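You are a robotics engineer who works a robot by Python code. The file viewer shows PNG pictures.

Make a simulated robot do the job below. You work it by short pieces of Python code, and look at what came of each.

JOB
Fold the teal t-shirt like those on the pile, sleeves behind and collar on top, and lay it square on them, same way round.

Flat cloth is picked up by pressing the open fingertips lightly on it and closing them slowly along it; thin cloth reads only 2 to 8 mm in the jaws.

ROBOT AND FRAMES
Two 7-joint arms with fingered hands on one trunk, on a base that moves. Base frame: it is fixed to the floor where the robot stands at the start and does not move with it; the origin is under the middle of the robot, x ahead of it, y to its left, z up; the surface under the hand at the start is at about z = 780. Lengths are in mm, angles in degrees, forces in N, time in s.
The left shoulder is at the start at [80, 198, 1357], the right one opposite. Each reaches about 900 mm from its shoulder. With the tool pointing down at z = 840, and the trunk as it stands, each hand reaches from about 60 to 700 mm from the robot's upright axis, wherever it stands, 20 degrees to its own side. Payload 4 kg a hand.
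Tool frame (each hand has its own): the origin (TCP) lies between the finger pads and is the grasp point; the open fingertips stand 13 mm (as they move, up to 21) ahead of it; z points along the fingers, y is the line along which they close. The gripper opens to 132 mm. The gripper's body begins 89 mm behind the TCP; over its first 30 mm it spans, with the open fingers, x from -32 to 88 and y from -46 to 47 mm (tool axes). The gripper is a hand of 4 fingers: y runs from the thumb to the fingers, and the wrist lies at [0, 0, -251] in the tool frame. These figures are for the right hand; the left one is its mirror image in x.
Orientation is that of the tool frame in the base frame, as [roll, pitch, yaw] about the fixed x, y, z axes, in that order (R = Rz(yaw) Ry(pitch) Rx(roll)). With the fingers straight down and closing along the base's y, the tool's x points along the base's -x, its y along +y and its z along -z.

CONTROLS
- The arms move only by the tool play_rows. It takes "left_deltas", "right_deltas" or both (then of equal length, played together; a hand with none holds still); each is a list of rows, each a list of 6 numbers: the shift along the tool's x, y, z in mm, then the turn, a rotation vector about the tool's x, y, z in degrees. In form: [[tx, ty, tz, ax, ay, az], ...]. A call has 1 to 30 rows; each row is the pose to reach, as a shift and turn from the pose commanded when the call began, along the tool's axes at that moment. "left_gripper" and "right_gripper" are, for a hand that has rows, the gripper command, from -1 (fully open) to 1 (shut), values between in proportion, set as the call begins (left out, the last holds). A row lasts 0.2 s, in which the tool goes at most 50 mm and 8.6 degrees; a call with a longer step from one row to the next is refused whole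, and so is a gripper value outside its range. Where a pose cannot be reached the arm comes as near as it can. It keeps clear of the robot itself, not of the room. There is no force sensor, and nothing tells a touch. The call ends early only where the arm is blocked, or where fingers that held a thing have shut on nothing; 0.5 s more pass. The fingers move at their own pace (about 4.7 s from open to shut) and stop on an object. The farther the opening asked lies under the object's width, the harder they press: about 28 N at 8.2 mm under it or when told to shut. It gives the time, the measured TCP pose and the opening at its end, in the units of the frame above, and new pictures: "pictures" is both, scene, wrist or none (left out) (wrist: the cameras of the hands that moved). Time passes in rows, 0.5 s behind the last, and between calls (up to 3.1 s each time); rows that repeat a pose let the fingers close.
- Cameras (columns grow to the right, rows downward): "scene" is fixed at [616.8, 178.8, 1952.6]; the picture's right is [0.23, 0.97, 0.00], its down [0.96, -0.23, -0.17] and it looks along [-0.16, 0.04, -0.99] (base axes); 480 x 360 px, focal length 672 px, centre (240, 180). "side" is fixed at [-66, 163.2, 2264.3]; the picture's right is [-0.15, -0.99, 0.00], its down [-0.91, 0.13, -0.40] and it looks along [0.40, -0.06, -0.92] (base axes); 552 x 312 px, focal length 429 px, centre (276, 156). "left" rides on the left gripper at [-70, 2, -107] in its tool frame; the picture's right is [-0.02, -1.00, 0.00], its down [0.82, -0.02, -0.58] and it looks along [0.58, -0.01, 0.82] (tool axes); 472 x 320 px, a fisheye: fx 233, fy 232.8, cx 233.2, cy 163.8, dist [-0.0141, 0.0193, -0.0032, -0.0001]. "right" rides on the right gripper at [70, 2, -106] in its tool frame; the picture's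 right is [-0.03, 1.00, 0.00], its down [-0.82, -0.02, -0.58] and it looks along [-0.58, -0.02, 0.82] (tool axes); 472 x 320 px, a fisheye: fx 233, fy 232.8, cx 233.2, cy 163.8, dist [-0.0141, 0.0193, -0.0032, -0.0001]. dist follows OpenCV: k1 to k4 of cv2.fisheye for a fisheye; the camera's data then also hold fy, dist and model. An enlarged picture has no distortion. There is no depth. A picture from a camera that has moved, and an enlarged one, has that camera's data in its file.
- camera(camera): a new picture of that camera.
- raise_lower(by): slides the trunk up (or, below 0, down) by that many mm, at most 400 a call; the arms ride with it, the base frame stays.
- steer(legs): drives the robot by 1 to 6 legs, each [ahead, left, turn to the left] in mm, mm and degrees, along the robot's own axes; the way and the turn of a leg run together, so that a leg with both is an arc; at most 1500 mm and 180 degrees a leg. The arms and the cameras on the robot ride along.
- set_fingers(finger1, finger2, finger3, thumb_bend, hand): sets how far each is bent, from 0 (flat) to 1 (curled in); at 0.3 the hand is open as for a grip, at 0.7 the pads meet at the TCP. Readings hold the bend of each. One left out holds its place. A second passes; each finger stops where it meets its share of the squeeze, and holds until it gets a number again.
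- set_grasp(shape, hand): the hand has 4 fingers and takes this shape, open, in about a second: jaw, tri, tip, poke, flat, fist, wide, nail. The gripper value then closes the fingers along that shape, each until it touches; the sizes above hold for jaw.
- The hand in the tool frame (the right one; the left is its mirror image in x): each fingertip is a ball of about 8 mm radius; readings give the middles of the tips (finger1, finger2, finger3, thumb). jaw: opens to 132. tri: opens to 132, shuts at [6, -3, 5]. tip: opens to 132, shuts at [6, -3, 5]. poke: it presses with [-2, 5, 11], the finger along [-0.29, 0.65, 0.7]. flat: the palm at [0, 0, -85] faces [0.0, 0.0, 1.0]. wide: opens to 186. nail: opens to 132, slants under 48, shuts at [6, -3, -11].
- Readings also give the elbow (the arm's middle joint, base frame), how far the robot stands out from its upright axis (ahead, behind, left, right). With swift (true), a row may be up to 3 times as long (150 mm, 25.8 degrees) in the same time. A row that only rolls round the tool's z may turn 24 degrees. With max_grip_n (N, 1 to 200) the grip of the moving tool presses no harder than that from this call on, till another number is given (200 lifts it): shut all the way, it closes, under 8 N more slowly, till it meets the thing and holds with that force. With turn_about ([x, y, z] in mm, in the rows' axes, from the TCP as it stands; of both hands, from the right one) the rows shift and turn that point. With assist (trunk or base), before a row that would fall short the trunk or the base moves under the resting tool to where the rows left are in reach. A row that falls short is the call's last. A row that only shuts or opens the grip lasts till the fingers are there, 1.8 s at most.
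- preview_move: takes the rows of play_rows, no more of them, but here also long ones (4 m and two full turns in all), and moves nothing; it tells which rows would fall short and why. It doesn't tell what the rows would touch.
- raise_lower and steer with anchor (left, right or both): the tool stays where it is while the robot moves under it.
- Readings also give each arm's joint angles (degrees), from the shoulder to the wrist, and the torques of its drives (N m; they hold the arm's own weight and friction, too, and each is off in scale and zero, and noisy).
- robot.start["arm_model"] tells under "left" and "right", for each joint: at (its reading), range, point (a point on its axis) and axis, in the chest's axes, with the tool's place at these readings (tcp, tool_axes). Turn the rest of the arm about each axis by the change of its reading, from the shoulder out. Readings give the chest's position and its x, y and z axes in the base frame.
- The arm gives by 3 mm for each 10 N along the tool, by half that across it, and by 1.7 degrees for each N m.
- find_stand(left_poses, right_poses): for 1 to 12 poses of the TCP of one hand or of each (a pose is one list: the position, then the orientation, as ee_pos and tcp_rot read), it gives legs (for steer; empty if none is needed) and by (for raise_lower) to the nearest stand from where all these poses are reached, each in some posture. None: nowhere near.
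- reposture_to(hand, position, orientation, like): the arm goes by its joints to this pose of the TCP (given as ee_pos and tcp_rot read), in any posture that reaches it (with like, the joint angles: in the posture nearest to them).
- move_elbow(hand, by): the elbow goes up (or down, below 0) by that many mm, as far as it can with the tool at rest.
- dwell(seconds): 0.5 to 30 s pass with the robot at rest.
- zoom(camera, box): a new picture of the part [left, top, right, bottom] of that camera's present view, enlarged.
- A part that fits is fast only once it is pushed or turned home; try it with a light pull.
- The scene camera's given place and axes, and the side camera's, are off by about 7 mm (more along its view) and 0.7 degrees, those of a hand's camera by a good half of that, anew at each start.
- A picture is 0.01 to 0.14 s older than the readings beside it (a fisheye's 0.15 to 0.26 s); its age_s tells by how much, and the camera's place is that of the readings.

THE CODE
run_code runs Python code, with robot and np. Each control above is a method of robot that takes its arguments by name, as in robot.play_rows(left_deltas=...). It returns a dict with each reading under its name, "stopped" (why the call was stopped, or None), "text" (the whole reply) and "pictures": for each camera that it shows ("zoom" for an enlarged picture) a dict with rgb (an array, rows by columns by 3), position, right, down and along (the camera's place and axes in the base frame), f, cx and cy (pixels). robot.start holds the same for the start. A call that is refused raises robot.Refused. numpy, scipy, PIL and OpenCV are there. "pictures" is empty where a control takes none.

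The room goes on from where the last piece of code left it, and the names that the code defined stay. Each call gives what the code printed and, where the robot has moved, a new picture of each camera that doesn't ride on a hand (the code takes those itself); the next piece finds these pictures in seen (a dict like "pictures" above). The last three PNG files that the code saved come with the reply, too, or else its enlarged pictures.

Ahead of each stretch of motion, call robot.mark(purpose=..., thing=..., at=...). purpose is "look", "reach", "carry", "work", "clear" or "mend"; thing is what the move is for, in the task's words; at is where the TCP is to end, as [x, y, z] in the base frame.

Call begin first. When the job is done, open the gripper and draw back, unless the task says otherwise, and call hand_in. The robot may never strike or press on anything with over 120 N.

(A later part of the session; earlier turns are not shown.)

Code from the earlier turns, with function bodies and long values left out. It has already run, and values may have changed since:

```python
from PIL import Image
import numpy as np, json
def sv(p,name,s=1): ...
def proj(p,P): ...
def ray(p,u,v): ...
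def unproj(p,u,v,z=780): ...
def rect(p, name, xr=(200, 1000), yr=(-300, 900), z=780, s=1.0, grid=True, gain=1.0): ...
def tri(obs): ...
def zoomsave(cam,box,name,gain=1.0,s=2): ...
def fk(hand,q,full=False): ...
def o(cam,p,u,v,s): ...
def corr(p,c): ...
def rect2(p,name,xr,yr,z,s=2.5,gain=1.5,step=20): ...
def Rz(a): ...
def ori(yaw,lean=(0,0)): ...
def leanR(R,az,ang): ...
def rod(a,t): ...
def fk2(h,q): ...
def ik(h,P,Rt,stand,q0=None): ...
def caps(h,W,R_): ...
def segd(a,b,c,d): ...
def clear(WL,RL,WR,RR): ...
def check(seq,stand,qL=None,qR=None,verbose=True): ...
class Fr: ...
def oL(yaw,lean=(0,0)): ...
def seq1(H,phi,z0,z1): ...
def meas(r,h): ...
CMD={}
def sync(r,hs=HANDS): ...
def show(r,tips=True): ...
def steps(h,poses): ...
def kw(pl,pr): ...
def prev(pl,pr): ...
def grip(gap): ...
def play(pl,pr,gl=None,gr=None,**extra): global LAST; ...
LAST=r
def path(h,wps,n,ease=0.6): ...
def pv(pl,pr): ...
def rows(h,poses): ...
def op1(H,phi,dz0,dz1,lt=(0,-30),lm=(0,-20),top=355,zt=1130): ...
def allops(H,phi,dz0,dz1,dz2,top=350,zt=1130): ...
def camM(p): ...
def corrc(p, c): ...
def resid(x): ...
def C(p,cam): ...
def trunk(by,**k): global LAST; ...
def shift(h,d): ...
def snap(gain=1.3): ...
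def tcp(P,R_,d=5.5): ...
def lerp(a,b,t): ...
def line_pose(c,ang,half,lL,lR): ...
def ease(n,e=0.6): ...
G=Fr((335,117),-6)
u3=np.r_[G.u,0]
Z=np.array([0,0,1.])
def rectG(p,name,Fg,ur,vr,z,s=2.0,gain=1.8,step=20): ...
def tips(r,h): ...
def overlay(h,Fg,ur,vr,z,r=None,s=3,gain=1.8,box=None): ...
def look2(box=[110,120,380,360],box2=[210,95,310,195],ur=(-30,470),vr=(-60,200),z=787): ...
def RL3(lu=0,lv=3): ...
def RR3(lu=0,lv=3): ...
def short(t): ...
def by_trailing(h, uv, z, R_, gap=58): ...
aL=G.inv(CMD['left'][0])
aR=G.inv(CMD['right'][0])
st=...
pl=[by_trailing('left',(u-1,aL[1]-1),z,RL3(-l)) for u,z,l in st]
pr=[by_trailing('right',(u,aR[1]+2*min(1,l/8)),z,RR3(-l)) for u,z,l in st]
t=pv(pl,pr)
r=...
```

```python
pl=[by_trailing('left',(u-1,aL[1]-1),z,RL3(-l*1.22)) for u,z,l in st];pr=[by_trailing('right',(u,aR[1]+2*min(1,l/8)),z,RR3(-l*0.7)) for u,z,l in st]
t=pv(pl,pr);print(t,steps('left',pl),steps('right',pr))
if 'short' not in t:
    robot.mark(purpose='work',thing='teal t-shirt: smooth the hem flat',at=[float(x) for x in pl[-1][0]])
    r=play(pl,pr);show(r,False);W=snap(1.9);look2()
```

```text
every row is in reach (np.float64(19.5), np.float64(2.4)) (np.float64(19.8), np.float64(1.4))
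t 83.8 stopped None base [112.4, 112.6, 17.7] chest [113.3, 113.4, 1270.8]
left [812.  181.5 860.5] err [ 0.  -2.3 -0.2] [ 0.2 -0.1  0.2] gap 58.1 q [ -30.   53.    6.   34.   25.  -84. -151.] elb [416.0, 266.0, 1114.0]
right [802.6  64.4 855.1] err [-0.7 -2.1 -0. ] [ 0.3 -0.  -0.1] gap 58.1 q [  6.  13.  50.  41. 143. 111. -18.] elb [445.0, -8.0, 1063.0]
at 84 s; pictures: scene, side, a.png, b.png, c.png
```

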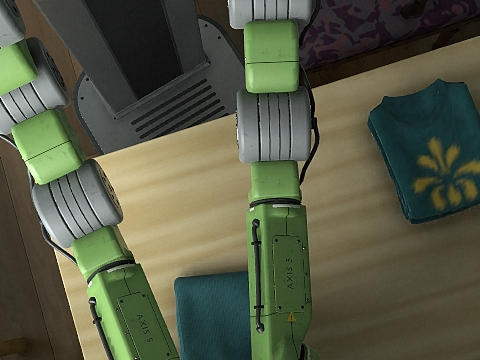

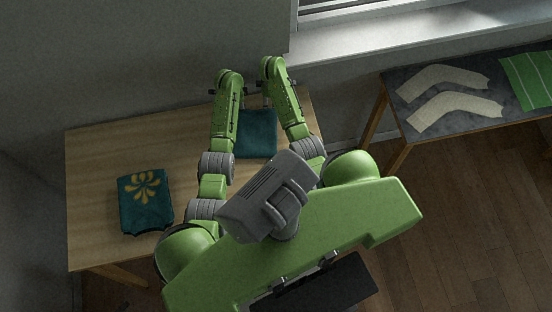

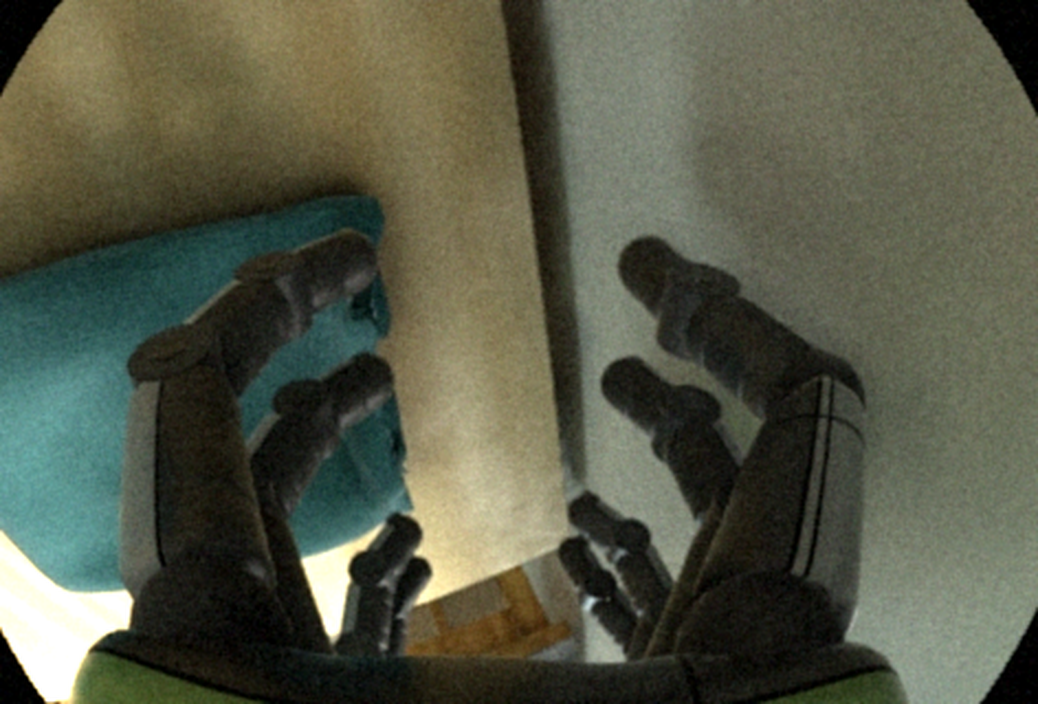

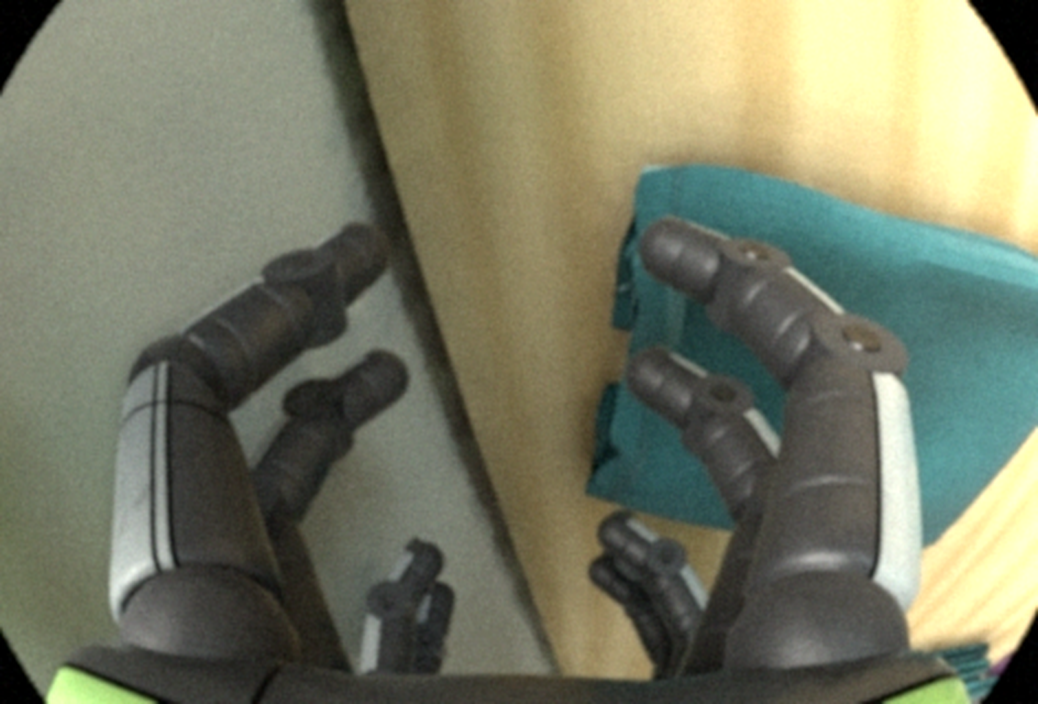

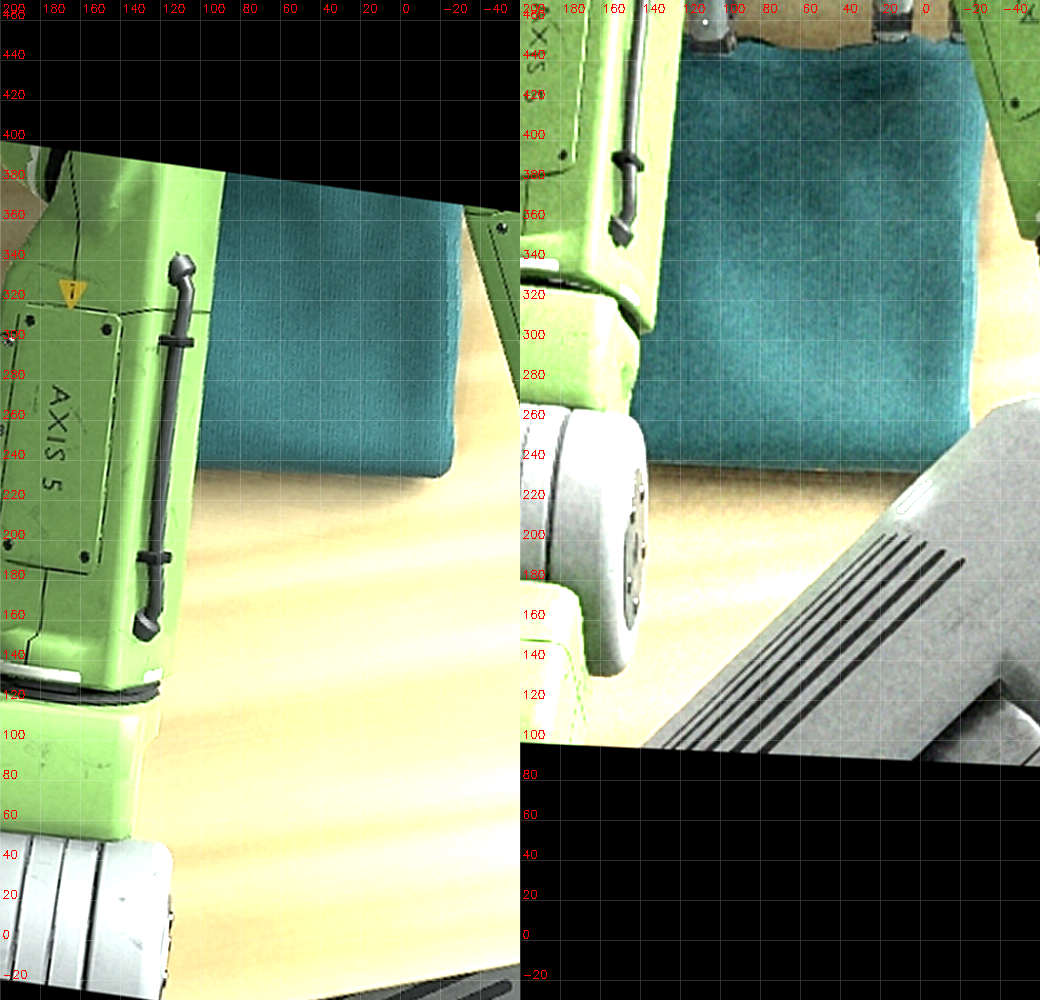

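```python
zl=zoomsave('left',[120,80,230,250],'a.png',3,2.2);zr=zoomsave('right',[230,60,340,240],'b.png',2.2,2.2)
zd=zoomsave('side',[230,100,285,165],'c.png',3.5,2)
```

```text
at 84 s; pictures: a.png, b.png, c.png
```

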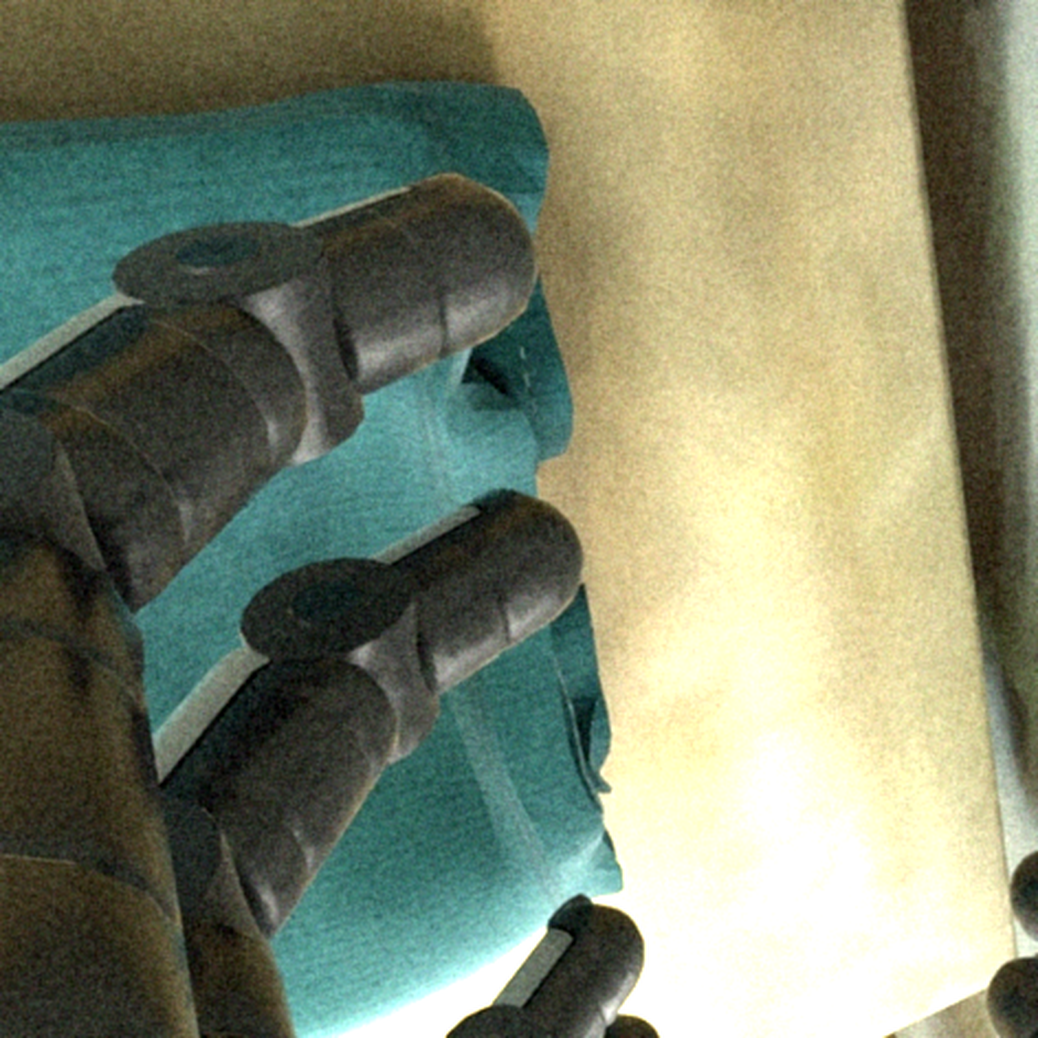

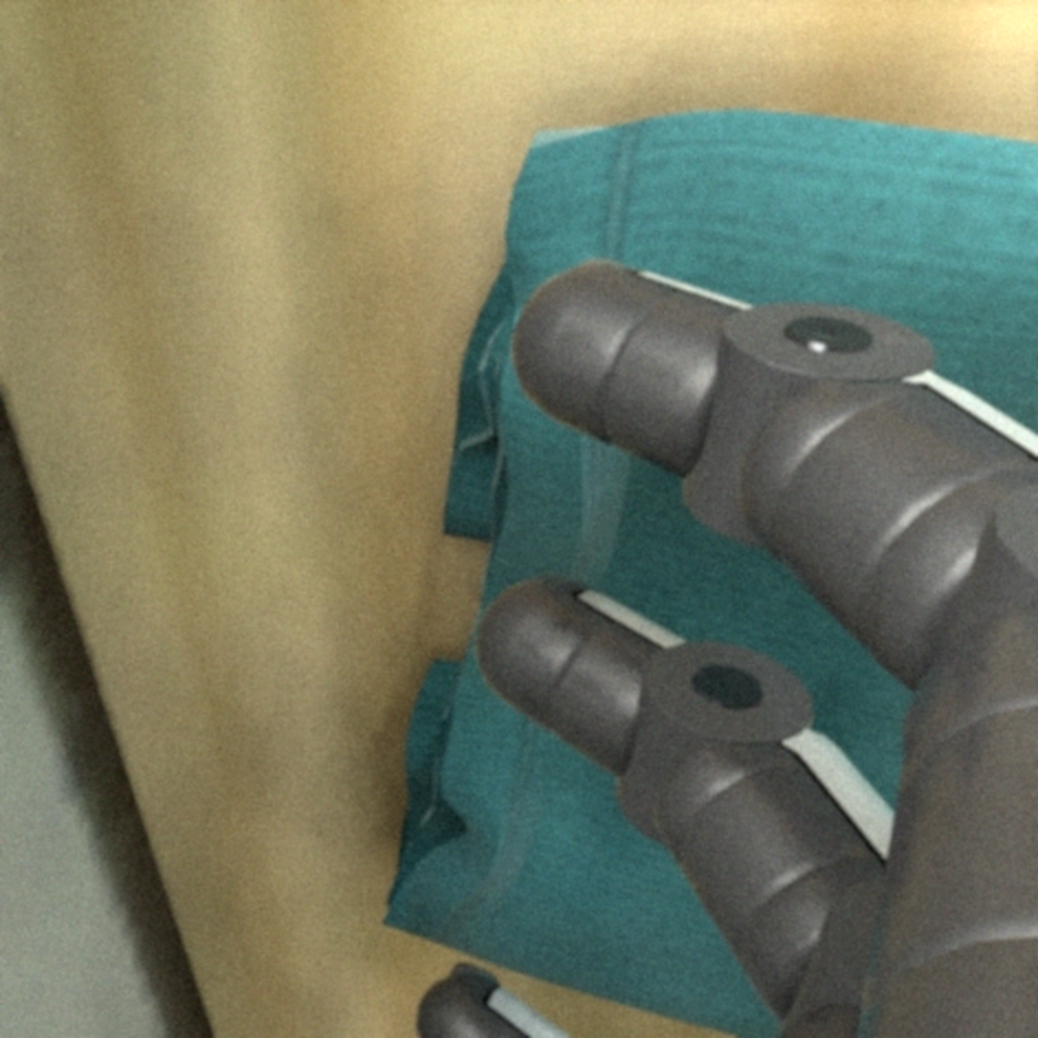

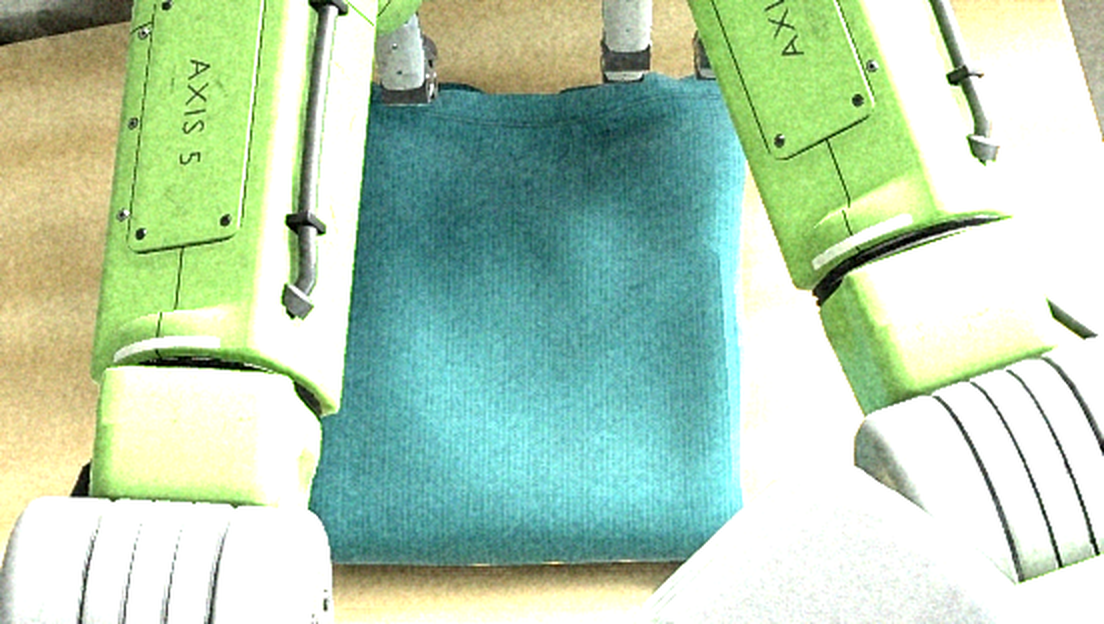

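```python
def T2(*ob):
    P,e=tri([(C(p,c),u/s,v/s) for p,c,u,v,s in ob]);return G.inv(P).round(1),P[2],e
print('left flap',T2((zl,'left',560,456,2.2),(zr,'right',435,661,2.2)))
print('right flap',T2((zr,'right',444,534,2.2),(zd,'side',561,90,2)))
print('hem corner L',T2((zl,'left',520,89,2.2),(zr,'right',386,923,2.2)))
print('hem corner R',T2((zl,'left',621,889,2.2),(zr,'right',536,132,2.2)))
zs=zoomsave('scene',[165,255,265,330],'a.png',2.5,2.2)
print([G.inv(unproj(C(zd,'side'),u/2,v/2,786)).round(1) for u,v in [(400,563),(555,564),(680,562)]])
```

```text
left flap (array([447.8,  68.5]), np.float64(786.5), array([0.4, 0.4]))
right flap (array([449. ,  41.6]), np.float64(783.8), array([0.4, 0.4]))
hem corner L (array([450. , 132.9]), np.float64(798.1), array([1.4, 1.4]))
hem corner R (array([444.2, -30.2]), np.float64(800.5), array([0.1, 0.1]))
[array([238.6, 110.2]), array([235.4,  49.7]), array([233.9,   0.9])]
at 84 s; pictures: a.png
```

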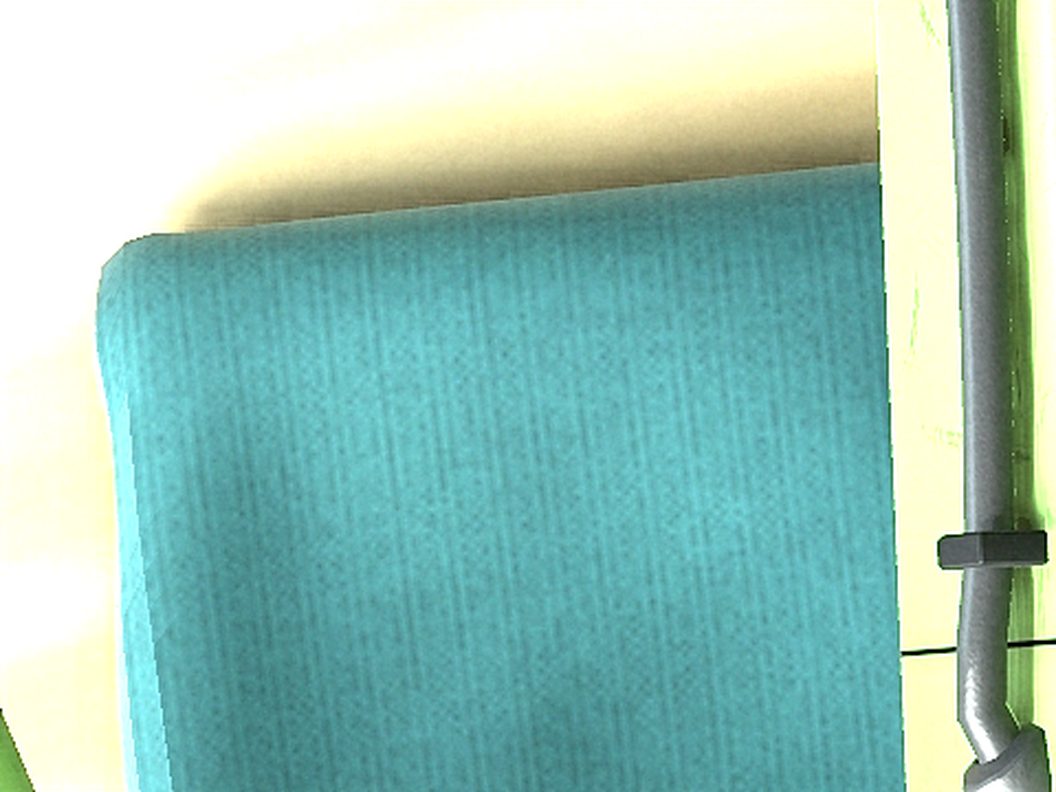

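```python
K=Fr(G(236,56.5,0)[:2],-7.9);Q=Fr((345,547),4.3)
zp2=robot.zoom(camera='scene',box=[350,65,480,240])['pictures']['zoom'];zq2=robot.zoom(camera='side',box=[100,160,190,250])['pictures']['zoom']
a=rectG(C(zp2,'scene'),None,Q,(-40,260),(-120,120),833,2.2,1.6);b=rectG(C(zq2,'side'),None,Q,(-40,260),(-120,120),833,2.2,2.4)
Image.fromarray(np.hstack([a,b])).save('a.png')
def RLa(a,lu=0,lv=3): return leanR(leanR(oL(a-90),a+90,lv),a,lu)
def RRa(a,lu=0,lv=3): return leanR(leanR(ori(a+90),a-90,lv),a,lu)
def basemargin(x,y,h):
    Rb=Rz(h)[:2,:2];out=[]
    for P in [(342,-76),(380,-73),(190,405),(100,410),(0,415),(-100,422)]:
        l=np.abs(Rb.T@(np.array(P)-[x,y]));out.append(np.linalg.norm(np.maximum(l-[107,115],0))-115)
    return round(min(out[:2])),round(min(out[2:]))
def seq4(lvL,lvR,zt):
    return [('hang',Q(-5,58,1040),RLa(4.3,0,lvL),Q(-5,-58,1040),RRa(4.3,0,lvR),zt),
            ('mid',Q(100,58,950),RLa(4.3,0,lvL),Q(100,-58,950),RRa(4.3,0,lvR),zt),
            ('end',Q(197,58,868),RLa(4.3,0,lvL),Q(197,-58,868),RRa(4.3,0,lvR),zt),
            ('stroke',Q(265,58,872),RLa(4.3,-15,lvL),Q(265,-58,872),RRa(4.3,-18,lvR),zt)]
for st in [(112,113,17.7),(110,108,28),(100,108,35),(115,108,42)]:
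  for lv in ((8,8),(15,12)):
    print(st,basemargin(*st),lv)
    check(seq4(*lv,1370),(*st,1370),np.array(LAST['left_joint angles']),np.array(LAST['right_joint angles']))
```

```text
(112, 113, 17.7) (31, 35) (8, 8)
hang       eL  21.6 eR   0.0 clr     9(3, 5) elbL [ 171.  391. 1183.] elbR [ 290.  167. 1195.] qL [  39.  -31.   94.   50.   79. -163. -156.] qR [-61.  18.  55.  42. 131. 136.  24.]
mid        eL   0.0 eR   0.0 clr    36(3, 5) elbL [ 227.  429. 1151.] elbR [ 338.  177. 1181.] qL [  28.   -6.   67.   45.   63. -144. -163.] qR [-51.  28.  36.  36. 146. 114.  27.]
end        eL   0.0 eR   5.1 clr    43(7, 7) elbL [ 296.  461. 1127.] elbR [ 403.  219. 1238.] qL [  21.   26.   20.   49.   50. -123. -171.] qR [-42.  67. -12.  19. 163.  79.  32.]
stroke     eL  28.3 eR   4.2 clr    31(7, 7) elbL [ 296.  453. 1105.] elbR [ 399.  219. 1233.] qL [  20.   39.  -12.   75.   51. -115. -171.] qR [-43.  66. -12.  19. 150.  66.  42.]
(112, 113, 17.7) (31, 35) (15, 12)
hang       eL  34.4 eR   0.0 clr    23(4, 5) elbL [ 181.  414. 1195.] elbR [ 290.  154. 1182.] qL [  41.  -23.   94.   37.   84. -163. -157.] qR [-61.  14.  56.  47. 135. 133.  26.]
mid        eL   0.0 eR   0.0 clr    40(7, 7) elbL [ 234.  447. 1166.] elbR [ 336.  162. 1168.] qL [  31.   -2.   67.   36.   70. -146. -162.] qR [-50.  23.  38.  41. 149. 111.  28.]
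end        eL   0.0 eR   0.0 clr    40(7, 7) elbL [ 303.  481. 1134.] elbR [ 398.  199. 1199.] qL [  24.   34.    8.   49.   57. -127. -171.] qR [-41.  56.  -6.  30. 163.  84.  29.]
stroke     eL  35.2 eR   0.0 clr    26(7, 7) elbL [ 299.  467. 1115.] elbR [ 393.  197. 1191.] qL [  22.   41.  -12.   70.   59. -119. -171.] qR [-42.  55.  -7.  32. 152.  71.  37.]
(110, 108, 28) (42, 36) (8, 8)
hang       eL   8.3 eR   0.0 clr    20(3, 5) elbL [ 154.  406. 1198.] elbR [ 303.  168. 1184.] qL [  24.  -21.   94.   40.   79. -163. -152.] qR [-53.  10.  61.  46. 128. 140.  24.]
mid        eL   0.0 eR   0.0 clr    40(7, 7) elbL [ 215.  439. 1164.] elbR [ 347.  175. 1163.] qL [  15.    3.   62.   39.   60. -139. -164.] qR [-42.  19.  43.  42. 143. 118.  26.]
end        eL   3.9 eR   0.0 clr    38(7, 7) elbL [ 288.  469. 1142.] elbR [ 403.  206. 1182.] qL [   9.   47.  -12.   57.   47. -119. -171.] qR [-33.  41.  16.  27. 157.  93.  28.]
stroke     eL  39.7 eR   0.0 clr    23(7, 7) elbL [ 282.  453. 1128.] elbR [ 398.  204. 1173.] qL [   7.   44.  -12.   66.   47. -109. -171.] qR [-34.  40.  14.  30. 146.  81.  36.]
(110, 108, 28) (42, 36) (15, 12)
hang       eL  16.4 eR   0.0 clr    35(4, 5) elbL [ 163.  427. 1215.] elbR [ 303.  155. 1171.] qL [  27.  -14.   94.   27.   84. -163. -153.] qR [-53.   7.  60.  52. 132. 136.  26.]
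mid        eL   0.0 eR   0.0 clr    40(7, 7) elbL [ 222.  457. 1179.] elbR [ 345.  160. 1151.] qL [  18.    8.   61.   30.   66. -140. -164.] qR [-41.  14.  44.  47. 147. 116.  27.]
end        eL  12.6 eR   0.0 clr    34(7, 7) elbL [ 290.  483. 1153.] elbR [ 399.  189. 1165.] qL [  11.   50.  -12.   52.   54. -122. -171.] qR [-32.  34.  21.  32. 159.  92.  27.]
stroke     eL  49.4 eR   0.0 clr    21(7, 7) elbL [ 282.  465. 1135.] elbR [ 394.  187. 1158.] qL [   9.   46.  -12.   63.   55. -113. -171.] qR [-33.  34.  19.  34. 149.  79.  34.]
(100, 108, 35) (60, 33) (8, 8)
hang       eL   0.0 eR   0.0 clr    29(3, 5) elbL [ 138.  414. 1215.] elbR [ 305.  171. 1178.] qL [  14.  -14.   94.   30.   74. -157. -154.] qR [-47.   4.  65.  48. 126. 142.  22.]
mid        eL   0.0 eR   0.0 clr    40(7, 7) elbL [ 205.  447. 1183.] elbR [ 347.  177. 1153.] qL [   6.   11.   59.   29.   55. -132. -167.] qR [-35.  12.  48.  45. 142. 121.  25.]
end        eL  19.1 eR   0.0 clr    31(7, 7) elbL [ 275.  467. 1166.] elbR [ 399.  204. 1162.] qL [  -1.   53.  -12.   49.   43. -113. -171.] qR [-26.  31.  25.  32. 155.  98.  26.]
stroke     eL  51.9 eR   0.0 clr    19(7, 7) elbL [ 268.  451. 1148.] elbR [ 394.  202. 1154.] qL [  -3.   49.  -12.   58.   43. -103. -171.] qR [-26.  30.  23.  35. 144.  85.  33.]
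(100, 108, 35) (60, 33) (15, 12)
hang       eL   0.0 eR   0.0 clr    40(7, 7) elbL [ 144.  431. 1231.] elbR [ 304.  158. 1163.] qL [  17.   -7.   94.   19.   82. -160. -152.] qR [-46.   1.  64.  55. 130. 139.  25.]
mid        eL   0.0 eR   0.0 clr    40(7, 7) elbL [ 212.  466. 1195.] elbR [ 344.  162. 1141.] qL [   8.   17.   55.   23.   62. -134. -167.] qR [-34.   8.  48.  51. 145. 118.  26.]
end        eL  29.7 eR   0.0 clr    27(7, 7) elbL [ 272.  479. 1172.] elbR [ 395.  189. 1148.] qL [   2.   54.  -12.   46.   50. -116. -171.] qR [-25.  26.  27.  37. 158.  96.  25.]
stroke     eL  63.6 eR   0.0 clr    17(7, 7) elbL [ 265.  462. 1152.] elbR [ 390.  186. 1141.] qL [  -0.   50.  -12.   57.   51. -107. -171.] qR [-25.  26.  25.  39. 148.  83.  31.]
(115, 108, 42) (59, 31) (8, 8)
hang       eL   0.0 eR   0.0 clr    30(3, 5) elbL [ 135.  414. 1224.] elbR [ 321.  172. 1170.] qL [   7.  -10.   94.   25.   70. -152. -158.] qR [-43.  -3.  70.  53. 123. 146.  23.]
mid        eL   0.0 eR   0.0 clr    40(7, 7) elbL [ 205.  447. 1196.] elbR [ 358.  175. 1141.] qL [  -1.   15.   58.   24.   52. -128. -170.] qR [-30.   3.  54.  51. 139. 125.  25.]
end        eL  27.2 eR   0.0 clr    28(7, 7) elbL [ 270.  462. 1173.] elbR [ 405.  198. 1139.] qL [  -8.   54.  -12.   47.   42. -112. -171.] qR [-20.  19.  34.  39. 152. 104.  25.]
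stroke     eL  58.8 eR   0.0 clr    16(7, 7) elbL [ 264.  446. 1155.] elbR [ 400.  196. 1132.] qL [ -10.   51.  -12.   56.   42. -101. -171.] qR [-21.  18.  32.  42. 142.  91.  31.]
(115, 108, 42) (59, 31) (15, 12)
hang       eL   0.0 eR   0.0 clr    40(7, 7) elbL [ 141.  431. 1243.] elbR [ 321.  160. 1155.] qL [   9.   -3.   94.   13.   76. -154. -159.] qR [-42.  -6.  68.  60. 127. 142.  25.]
mid        eL   0.0 eR   0.0 clr    40(7, 7) elbL [ 212.  467. 1210.] elbR [ 356.  161. 1129.] qL [   1.   22.   55.   17.   58. -129. -171.] qR [-29.   0.  52.  57. 143. 122.  26.]
end        eL  38.1 eR   0.0 clr    24(7, 7) elbL [ 266.  473. 1178.] elbR [ 401.  183. 1127.] qL [  -5.   55.  -12.   45.   50. -115. -171.] qR [-19.  15.  35.  44. 155. 102.  25.]
stroke     eL  71.0 eR   0.0 clr    15(7, 7) elbL [ 260.  456. 1158.] elbR [ 396.  181. 1120.] qL [  -8.   51.  -12.   55.   50. -106. -171.] qR [-20.  15.  32.  47. 146.  88.  30.]
at 84 s; pictures: a.png
```

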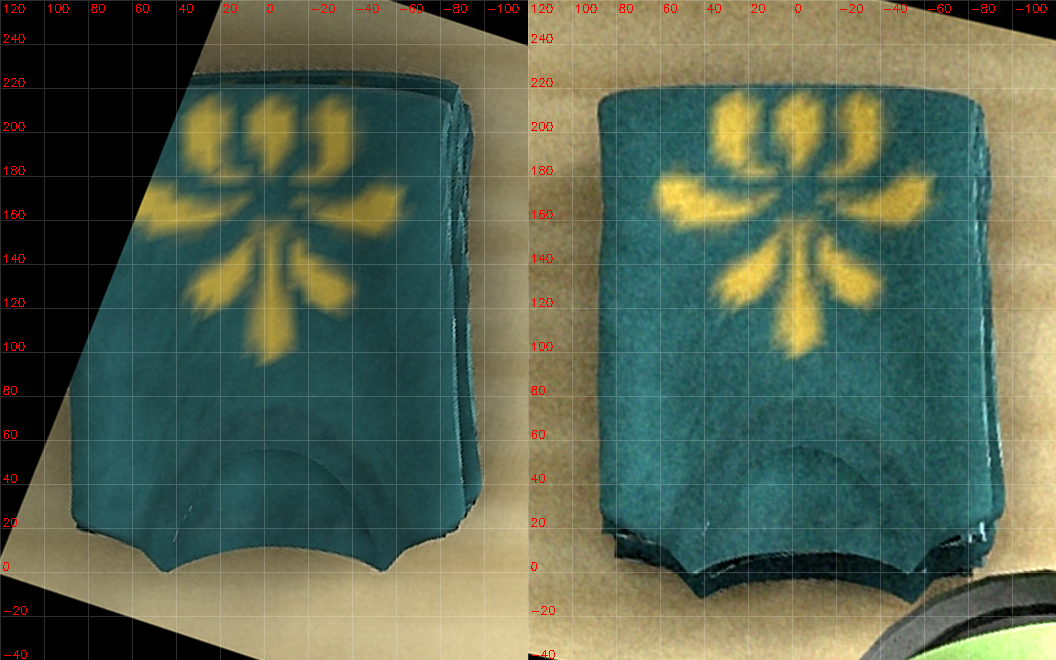

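```python
import itertools
qL0=np.array([20,0,60,45,60,-140,-160.]);qR0=np.array([-45,20,40,40,140,118,26.])
res=[]
for st,zt,lvL,luh,lue in itertools.product([(112,110,22),(105,110,27),(70,112,24),(70,110,30)],(1340,1370,1400),(3,10),(0,-12),(0,12)):
    seq=[('hang',Q(-5,58,1036),RLa(4.3,luh,lvL),Q(-5,-58,1036),RRa(4.3,0,10),zt),
         ('end',Q(197,58,868),RLa(4.3,lue,lvL),Q(197,-58,868),RRa(4.3,0,10),zt),
         ('stroke',Q(262,58,868),RLa(-6,0,lvL),Q(262,-58,872),RRa(4.3,-15,10),zt)]
    o_,qa,qb=check(seq,(*st,zt),qL0,qR0,False)
    res.append((round(o_[:,:2].max(),1),round(o_[:,2].min()),st,zt,lvL,luh,lue,o_[:,:2].round().ravel().tolist()))
res.sort(key=lambda x:(x[0],-x[1]))
for x in res[:22]: print(x)
```

```text
(np.float64(26.8), 15, (112, 110, 22), 1340, 3, -12, 0, [0.0, 0.0, 0.0, 0.0, 27.0, 0.0])
(np.float64(26.8), 15, (112, 110, 22), 1340, 3, -12, 12, [0.0, 0.0, 0.0, 0.0, 27.0, 0.0])
(np.float64(26.8), 9, (112, 110, 22), 1340, 3, 0, 0, [27.0, 0.0, 0.0, 0.0, 27.0, 0.0])
(np.float64(26.8), 9, (112, 110, 22), 1340, 3, 0, 12, [27.0, 0.0, 0.0, 0.0, 27.0, 0.0])
(np.float64(32.6), 25, (112, 110, 22), 1340, 10, -12, 0, [16.0, 0.0, 0.0, 0.0, 33.0, 0.0])
(np.float64(32.6), 25, (112, 110, 22), 1340, 10, -12, 12, [16.0, 0.0, 0.0, 0.0, 33.0, 0.0])
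(np.float64(37.3), 15, (105, 110, 27), 1340, 3, -12, 0, [0.0, 0.0, 0.0, 0.0, 37.0, 0.0])
(np.float64(37.3), 15, (105, 110, 27), 1340, 3, -12, 12, [0.0, 0.0, 0.0, 0.0, 37.0, 0.0])
(np.float64(37.3), 14, (105, 110, 27), 1340, 3, 0, 0, [20.0, 0.0, 0.0, 0.0, 37.0, 0.0])
(np.float64(37.3), 14, (105, 110, 27), 1340, 3, 0, 12, [20.0, 0.0, 0.0, 0.0, 37.0, 0.0])
(np.float64(40.4), 23, (112, 110, 22), 1340, 10, 0, 0, [40.0, 0.0, 0.0, 0.0, 33.0, 0.0])
(np.float64(40.4), 23, (112, 110, 22), 1340, 10, 0, 12, [40.0, 0.0, 0.0, 0.0, 33.0, 0.0])
(np.float64(41.8), 10, (112, 110, 22), 1370, 3, -12, 0, [0.0, 0.0, 0.0, 0.0, 42.0, 0.0])
(np.float64(41.8), 10, (112, 110, 22), 1370, 3, -12, 12, [0.0, 0.0, 0.0, 0.0, 42.0, 0.0])
(np.float64(41.8), 9, (112, 110, 22), 1370, 3, 0, 0, [4.0, 0.0, 0.0, 0.0, 42.0, 0.0])
(np.float64(41.8), 9, (112, 110, 22), 1370, 3, 0, 12, [4.0, 0.0, 0.0, 0.0, 42.0, 0.0])
(np.float64(44.8), 22, (105, 110, 27), 1340, 10, 0, 0, [31.0, 0.0, 0.0, 0.0, 45.0, 0.0])
(np.float64(44.8), 22, (105, 110, 27), 1340, 10, 0, 12, [31.0, 0.0, 3.0, 0.0, 45.0, 0.0])
(np.float64(44.8), 22, (105, 110, 27), 1340, 10, -12, 0, [8.0, 0.0, 0.0, 0.0, 45.0, 0.0])
(np.float64(44.8), 22, (105, 110, 27), 1340, 10, -12, 12, [8.0, 0.0, 3.0, 0.0, 45.0, 0.0])
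(np.float64(46.3), 16, (70, 112, 24), 1340, 3, 0, 0, [13.0, 0.0, 0.0, 0.0, 46.0, 0.0])
(np.float64(46.3), 16, (70, 112, 24), 1340, 3, 0, 12, [13.0, 0.0, 5.0, 0.0, 46.0, 0.0])
at 84 s; pictures: none, as the robot has not moved
```

```python
def xform(poses,st,zt):
    x,y,h=LAST['robot x, y, heading'];z0=LAST['chest position'][2]
    Rm=Rz(h-st[2])
    return [(Rm@(np.array(P)-[st[0],st[1],0])+[x,y,z0-zt],Rm@R_) for P,R_ in poses]
for st,zt,lvL,luh in [((108,110,24),1360,5,-10),((108,110,24),1380,5,-10),((100,110,28),1370,5,-10),((100,110,28),1370,10,-10),((80,110,26),1350,5,-10),((80,110,26),1380,8,-5)]:
    Ls=[(K(17,58,800),RLa(K.a,-5)),(K(17,58,950),RLa(K.a,-5))];Rs=[(K(17,-58,800),RRa(K.a,-5)),(K(17,-58,950),RRa(K.a,-5))]
    L2=[(np.array([470,480,1040.]),RLa(4.3,-5,lvL)),(Q(-5,58,1036),RLa(4.3,luh,lvL)),(Q(60,58,985),RLa(4.3,luh/2,lvL)),(Q(130,58,920),RLa(4.3,0,lvL)),(Q(197,58,868),RLa(4.3,0,3)),(Q(262,58,868),RLa(20,0,3))]
    R2=[(np.array([480,364,1040.]),RRa(4.3,-5,8)),(Q(-5,-58,1036),RRa(4.3,0,10)),(Q(60,-58,985),RRa(4.3,0,10)),(Q(130,-58,920),RRa(4.3,0,8)),(Q(197,-58,868),RRa(4.3,0,5)),(Q(262,-58,868),RRa(4.3,-12,5))]
    print(st,basemargin(*st),zt,lvL,luh,short(pv(Ls+xform(L2,st,zt),Rs+xform(R2,st,zt)))[:600])
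```

```text
(108, 110, 24) (38, 35) 1360 5 -10 every row is in reach
(108, 110, 24) (38, 35) 1380 5 -10 right hand would fall short: row 8 (row 8: the arm is stretched; short by 45.0 mm and 8.0 degrees; the last pose is in reach with the trunk moved by -250.0 mm; with assist the robot looks for a place from which the rows are in reach)
(100, 110, 28) (49, 37) 1370 5 -10 left hand would fall short: row 8 (row 8: the arm is stretched; short by 13.0 mm and 3.0 degrees; the last pose is in reach with the trunk moved by -50.0 mm; with assist the robot looks for a place from which the rows are in reach)
(100, 110, 28) (49, 37) 1370 10 -10 left hand would fall short: row 8 (row 8: the arm is stretched; short by 13.0 mm and 3.0 degrees; the last pose is in reach with the trunk moved by -50.0 mm; with assist the robot looks for a place from which the rows are in reach)
(80, 110, 26) (59, 37) 1350 5 -10 left hand would fall short: row 8 (row 8: the arm is stretched; short by 16.0 mm and 4.0 degrees; the last pose is in reach with the trunk moved by -50.0 mm; with assist the robot looks for a place from which the rows are in reach)
(80, 110, 26) (59, 37) 1380 8 -5 left hand would fall short: row 7, 8 (row 7: joint 7 at its end (1 is at the shoulder); short by 4.0 mm and 0.0 degrees; the last pose is in reach with the trunk moved by -100.0 mm; with assist the robot looks for a place from which the rows are in reach) | right hand would fall short: row 7, 8 (row 7: the arm is stretched; short by 7.0 mm and 0.0 degrees; the last pose is in reach with the trunk moved by -300.0 mm; with assist the robot looks for a place from which the rows are in reach)
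at 84 s; pictures: scene, side
```

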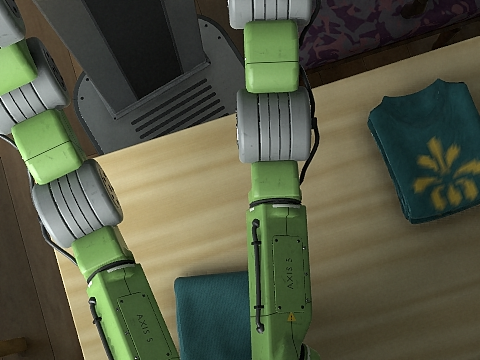

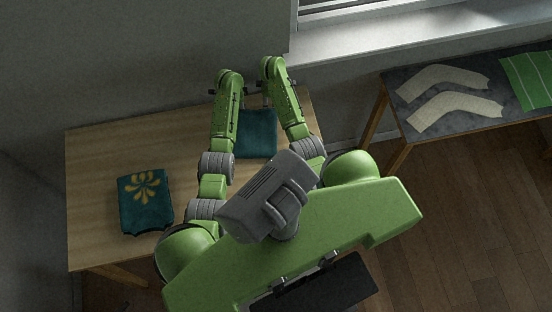

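```python
pl=path('left',[(K(120,60,862),RLa(K.a,-12),0.5),(K(16.5,59.5,838),RLa(K.a,-5),1)],10)
pr=path('right',[(K(120,-57,860),RRa(K.a,-9),0.5),(K(16.5,-56,838),RRa(K.a,-5),1)],10)
t=pv(pl,pr);print(t,steps('left',pl),steps('right',pr))
if 'short' not in t:
    robot.mark(purpose='reach',thing='folded teal t-shirt, at its fold',at=[float(x) for x in K(16.5,58,797)])
    r=play(pl,pr,grip(31),grip(31));show(r)
    W=snap(1.8)
    a=overlay('left',K,(-50,110),(-20,140),791);b=overlay('right',K,(-50,110),(-140,20),791,gain=2.0)
    Image.fromarray(np.hstack([a,b])).save('c.png')
```

```text
every row is in reach (np.float64(28.4), np.float64(2.7)) (np.float64(29.6), np.float64(1.1))
t 86.3 stopped None base [112.4, 112.6, 17.7] chest [111.5, 113.5, 1271.3]
left [599.8 203.8 838.5] err [-0.3 -1.4  0.5] [ 0.3 -0.1  0.1] gap 30.8 q [ -31.    8.   38.   65.   52. -134. -124.] elb [288.0, 287.0, 1014.0]
   tips y [ 23.1  22.8 -22.7 -23. ] z [4.6 5.2 4.8 4.7] bottom z [823.  824.1 828.6 827. ] tq [-1.92, 17.79, 9.67, 4.99, 0.16, 0.24, 0.21]
right [583.1  89.3 837.8] err [-1.2 -1.5 -0.2] [ 0.2  0.1 -0.1] gap 30.8 q [ -5. -34.  72.  71. 134. 130. -16.] elb [280.0, -36.0, 1023.0]
   tips y [ 23.3  23.4 -23.3 -22.5] z [4.3 5.1 4.8 4.5] bottom z [822.5 823.7 828.  826.2] tq [-1.69, 6.1, 13.14, 7.31, -0.23, 0.17, 0.01]
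at 86 s; pictures: scene, side, a.png, b.png, c.png
```

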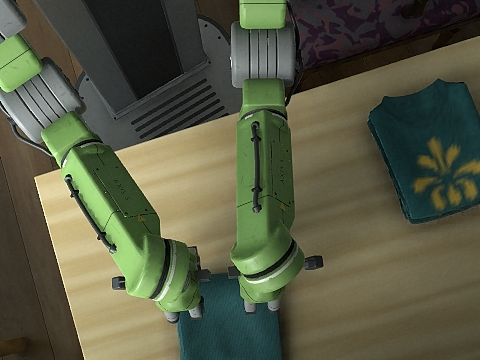

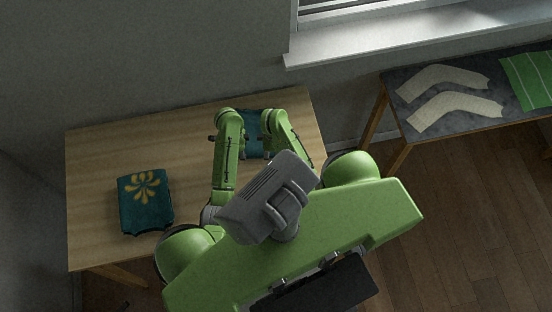

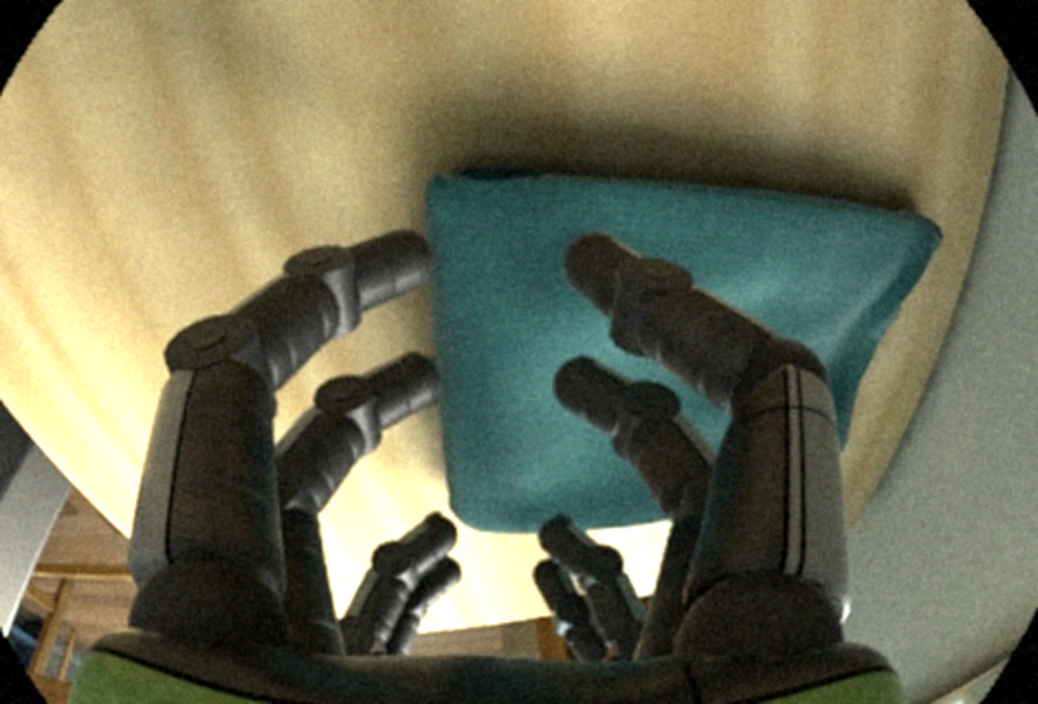

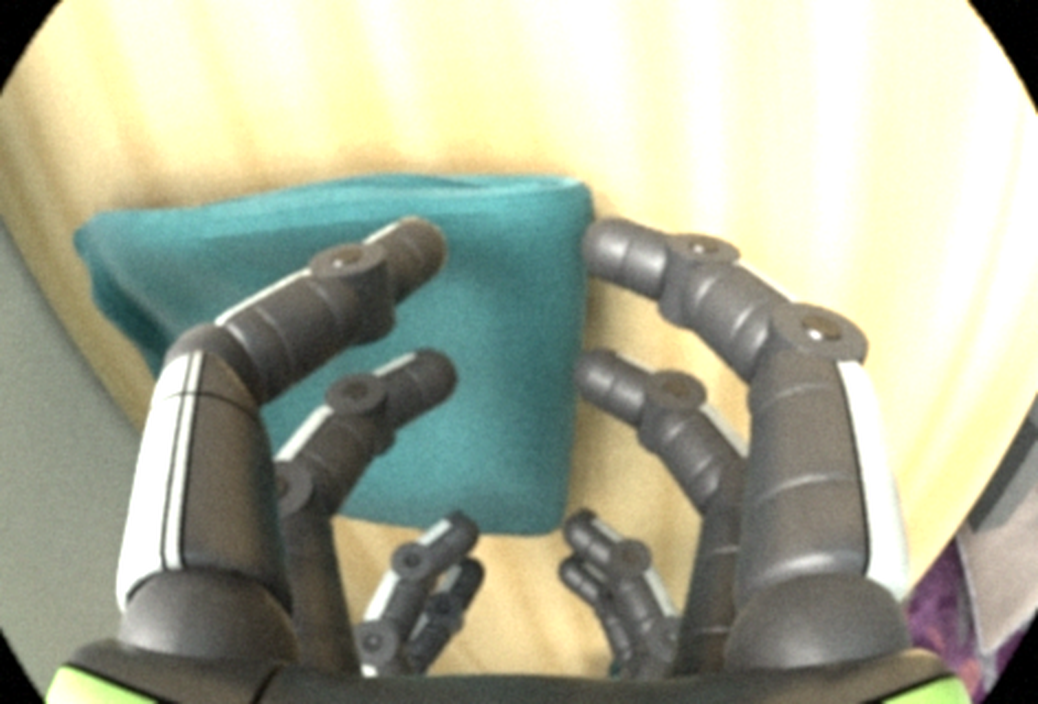

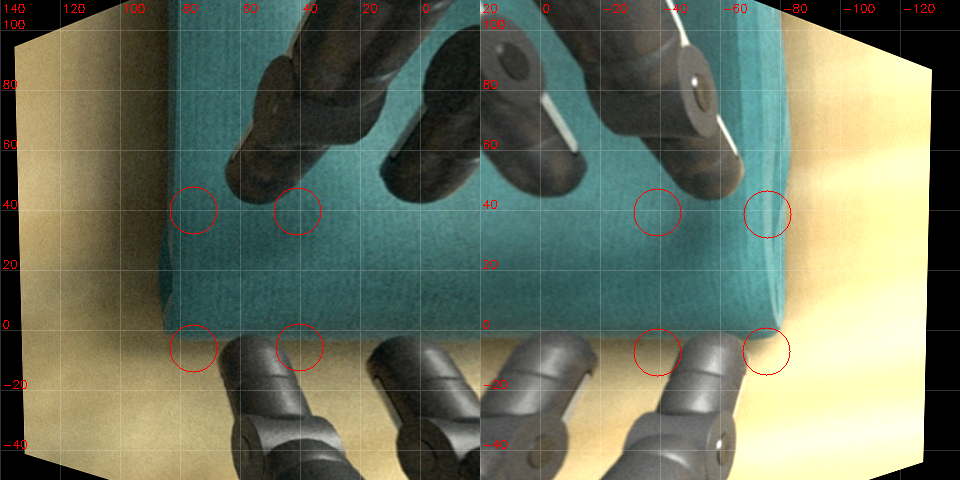

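```python
ku=np.r_[K.u,0];kv=np.r_[K.v,0]
fr=[0.3,0.62,0.84,0.95,1.0]
dl=-ku*2.5;dr=-ku*1.5+kv*2.5
pl=[shift('left',dl*min(1,f*1.6)+Z*(794.8-838)*f) for f in fr];pr=[shift('right',dr*min(1,f*1.6)+Z*(795.3-838)*f) for f in fr]
t=pv(pl,pr);print(t)
r=play(pl,pr);show(r)
zoomsave('left',[160,60,310,210],'c.png',2,2.2)
r=play([CMD['left']]*9,[CMD['right']]*9,1,1);show(r)
zoomsave('left',[140,60,330,280],'a.png',2.2,2.2);zoomsave('right',[140,50,330,270],'b.png',2.0,2.2);
```

```text
every row is in reach
t 87.5 stopped None base [112.4, 112.6, 17.7] chest [109.5, 113.2, 1271.6]
left [598.  204.1 799.8] err [ 0.3 -1.4  5. ] [ 0.2 -0.5  0.1] gap 31.5 q [ -31.    8.   32.   66.   46. -125. -130.] elb [280.0, 289.0, 1001.0]
   tips y [ 23.1  22.8 -23.4 -23. ] z [4.6 5.2 4.5 4.7] bottom z [784.2 785.3 790.4 788.5] tq [-1.33, 12.08, 5.91, 2.55, 0.05, 0.21, 0.17]
right [582.8  91.8 799.1] err [-0.3 -1.7  3.8] [ 0.3 -0.3 -0.1] gap 31.5 q [ -5. -32.  65.  71. 138. 121. -11.] elb [277.0, -37.0, 1008.0]
   tips y [ 23.3  23.4 -22.8 -24.4] z [4.3 5.1 3.6 4.9] bottom z [783.6 784.9 790.7 787.4] tq [-2.11, 3.9, 8.8, 5.64, -0.04, 0.26, 0.18]
t 91.5 stopped None base [112.4, 112.6, 17.7] chest [110.0, 113.3, 1271.4]
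left [598.5 203.8 800.3] err [ 0.8 -1.7  5.5] [ 0.  -0.6  0.1] gap 12.2 q [ -31.    8.   32.   66.   46. -125. -130.] elb [280.0, 289.0, 1001.0]
   tips y [  1.6   3.4 -17.3 -17.8] z [4.9 3.9 5.2 3.7] bottom z [786.3 789.  789.7 789.4] tq [-1.75, 10.89, 5.74, 2.3, -0.03, -0.06, 0.21]
right [583.5  92.2 799.3] err [ 0.4 -1.3  4. ] [ 0.4 -0.3 -0.1] gap 8.8 q [ -5. -32.  65.  71. 138. 122. -11.] elb [277.0, -37.0, 1008.0]
   tips y [  5.2   3.  -16.6 -12.6] z [3.5 4.2 3.7 4.8] bottom z [786.3 787.9 790.2 786.6] tq [-2.21, 2.71, 8.83, 5.11, -0.23, 0.38, 0.07]
at 92 s; pictures: scene, side, c.png, a.png, b.png
```

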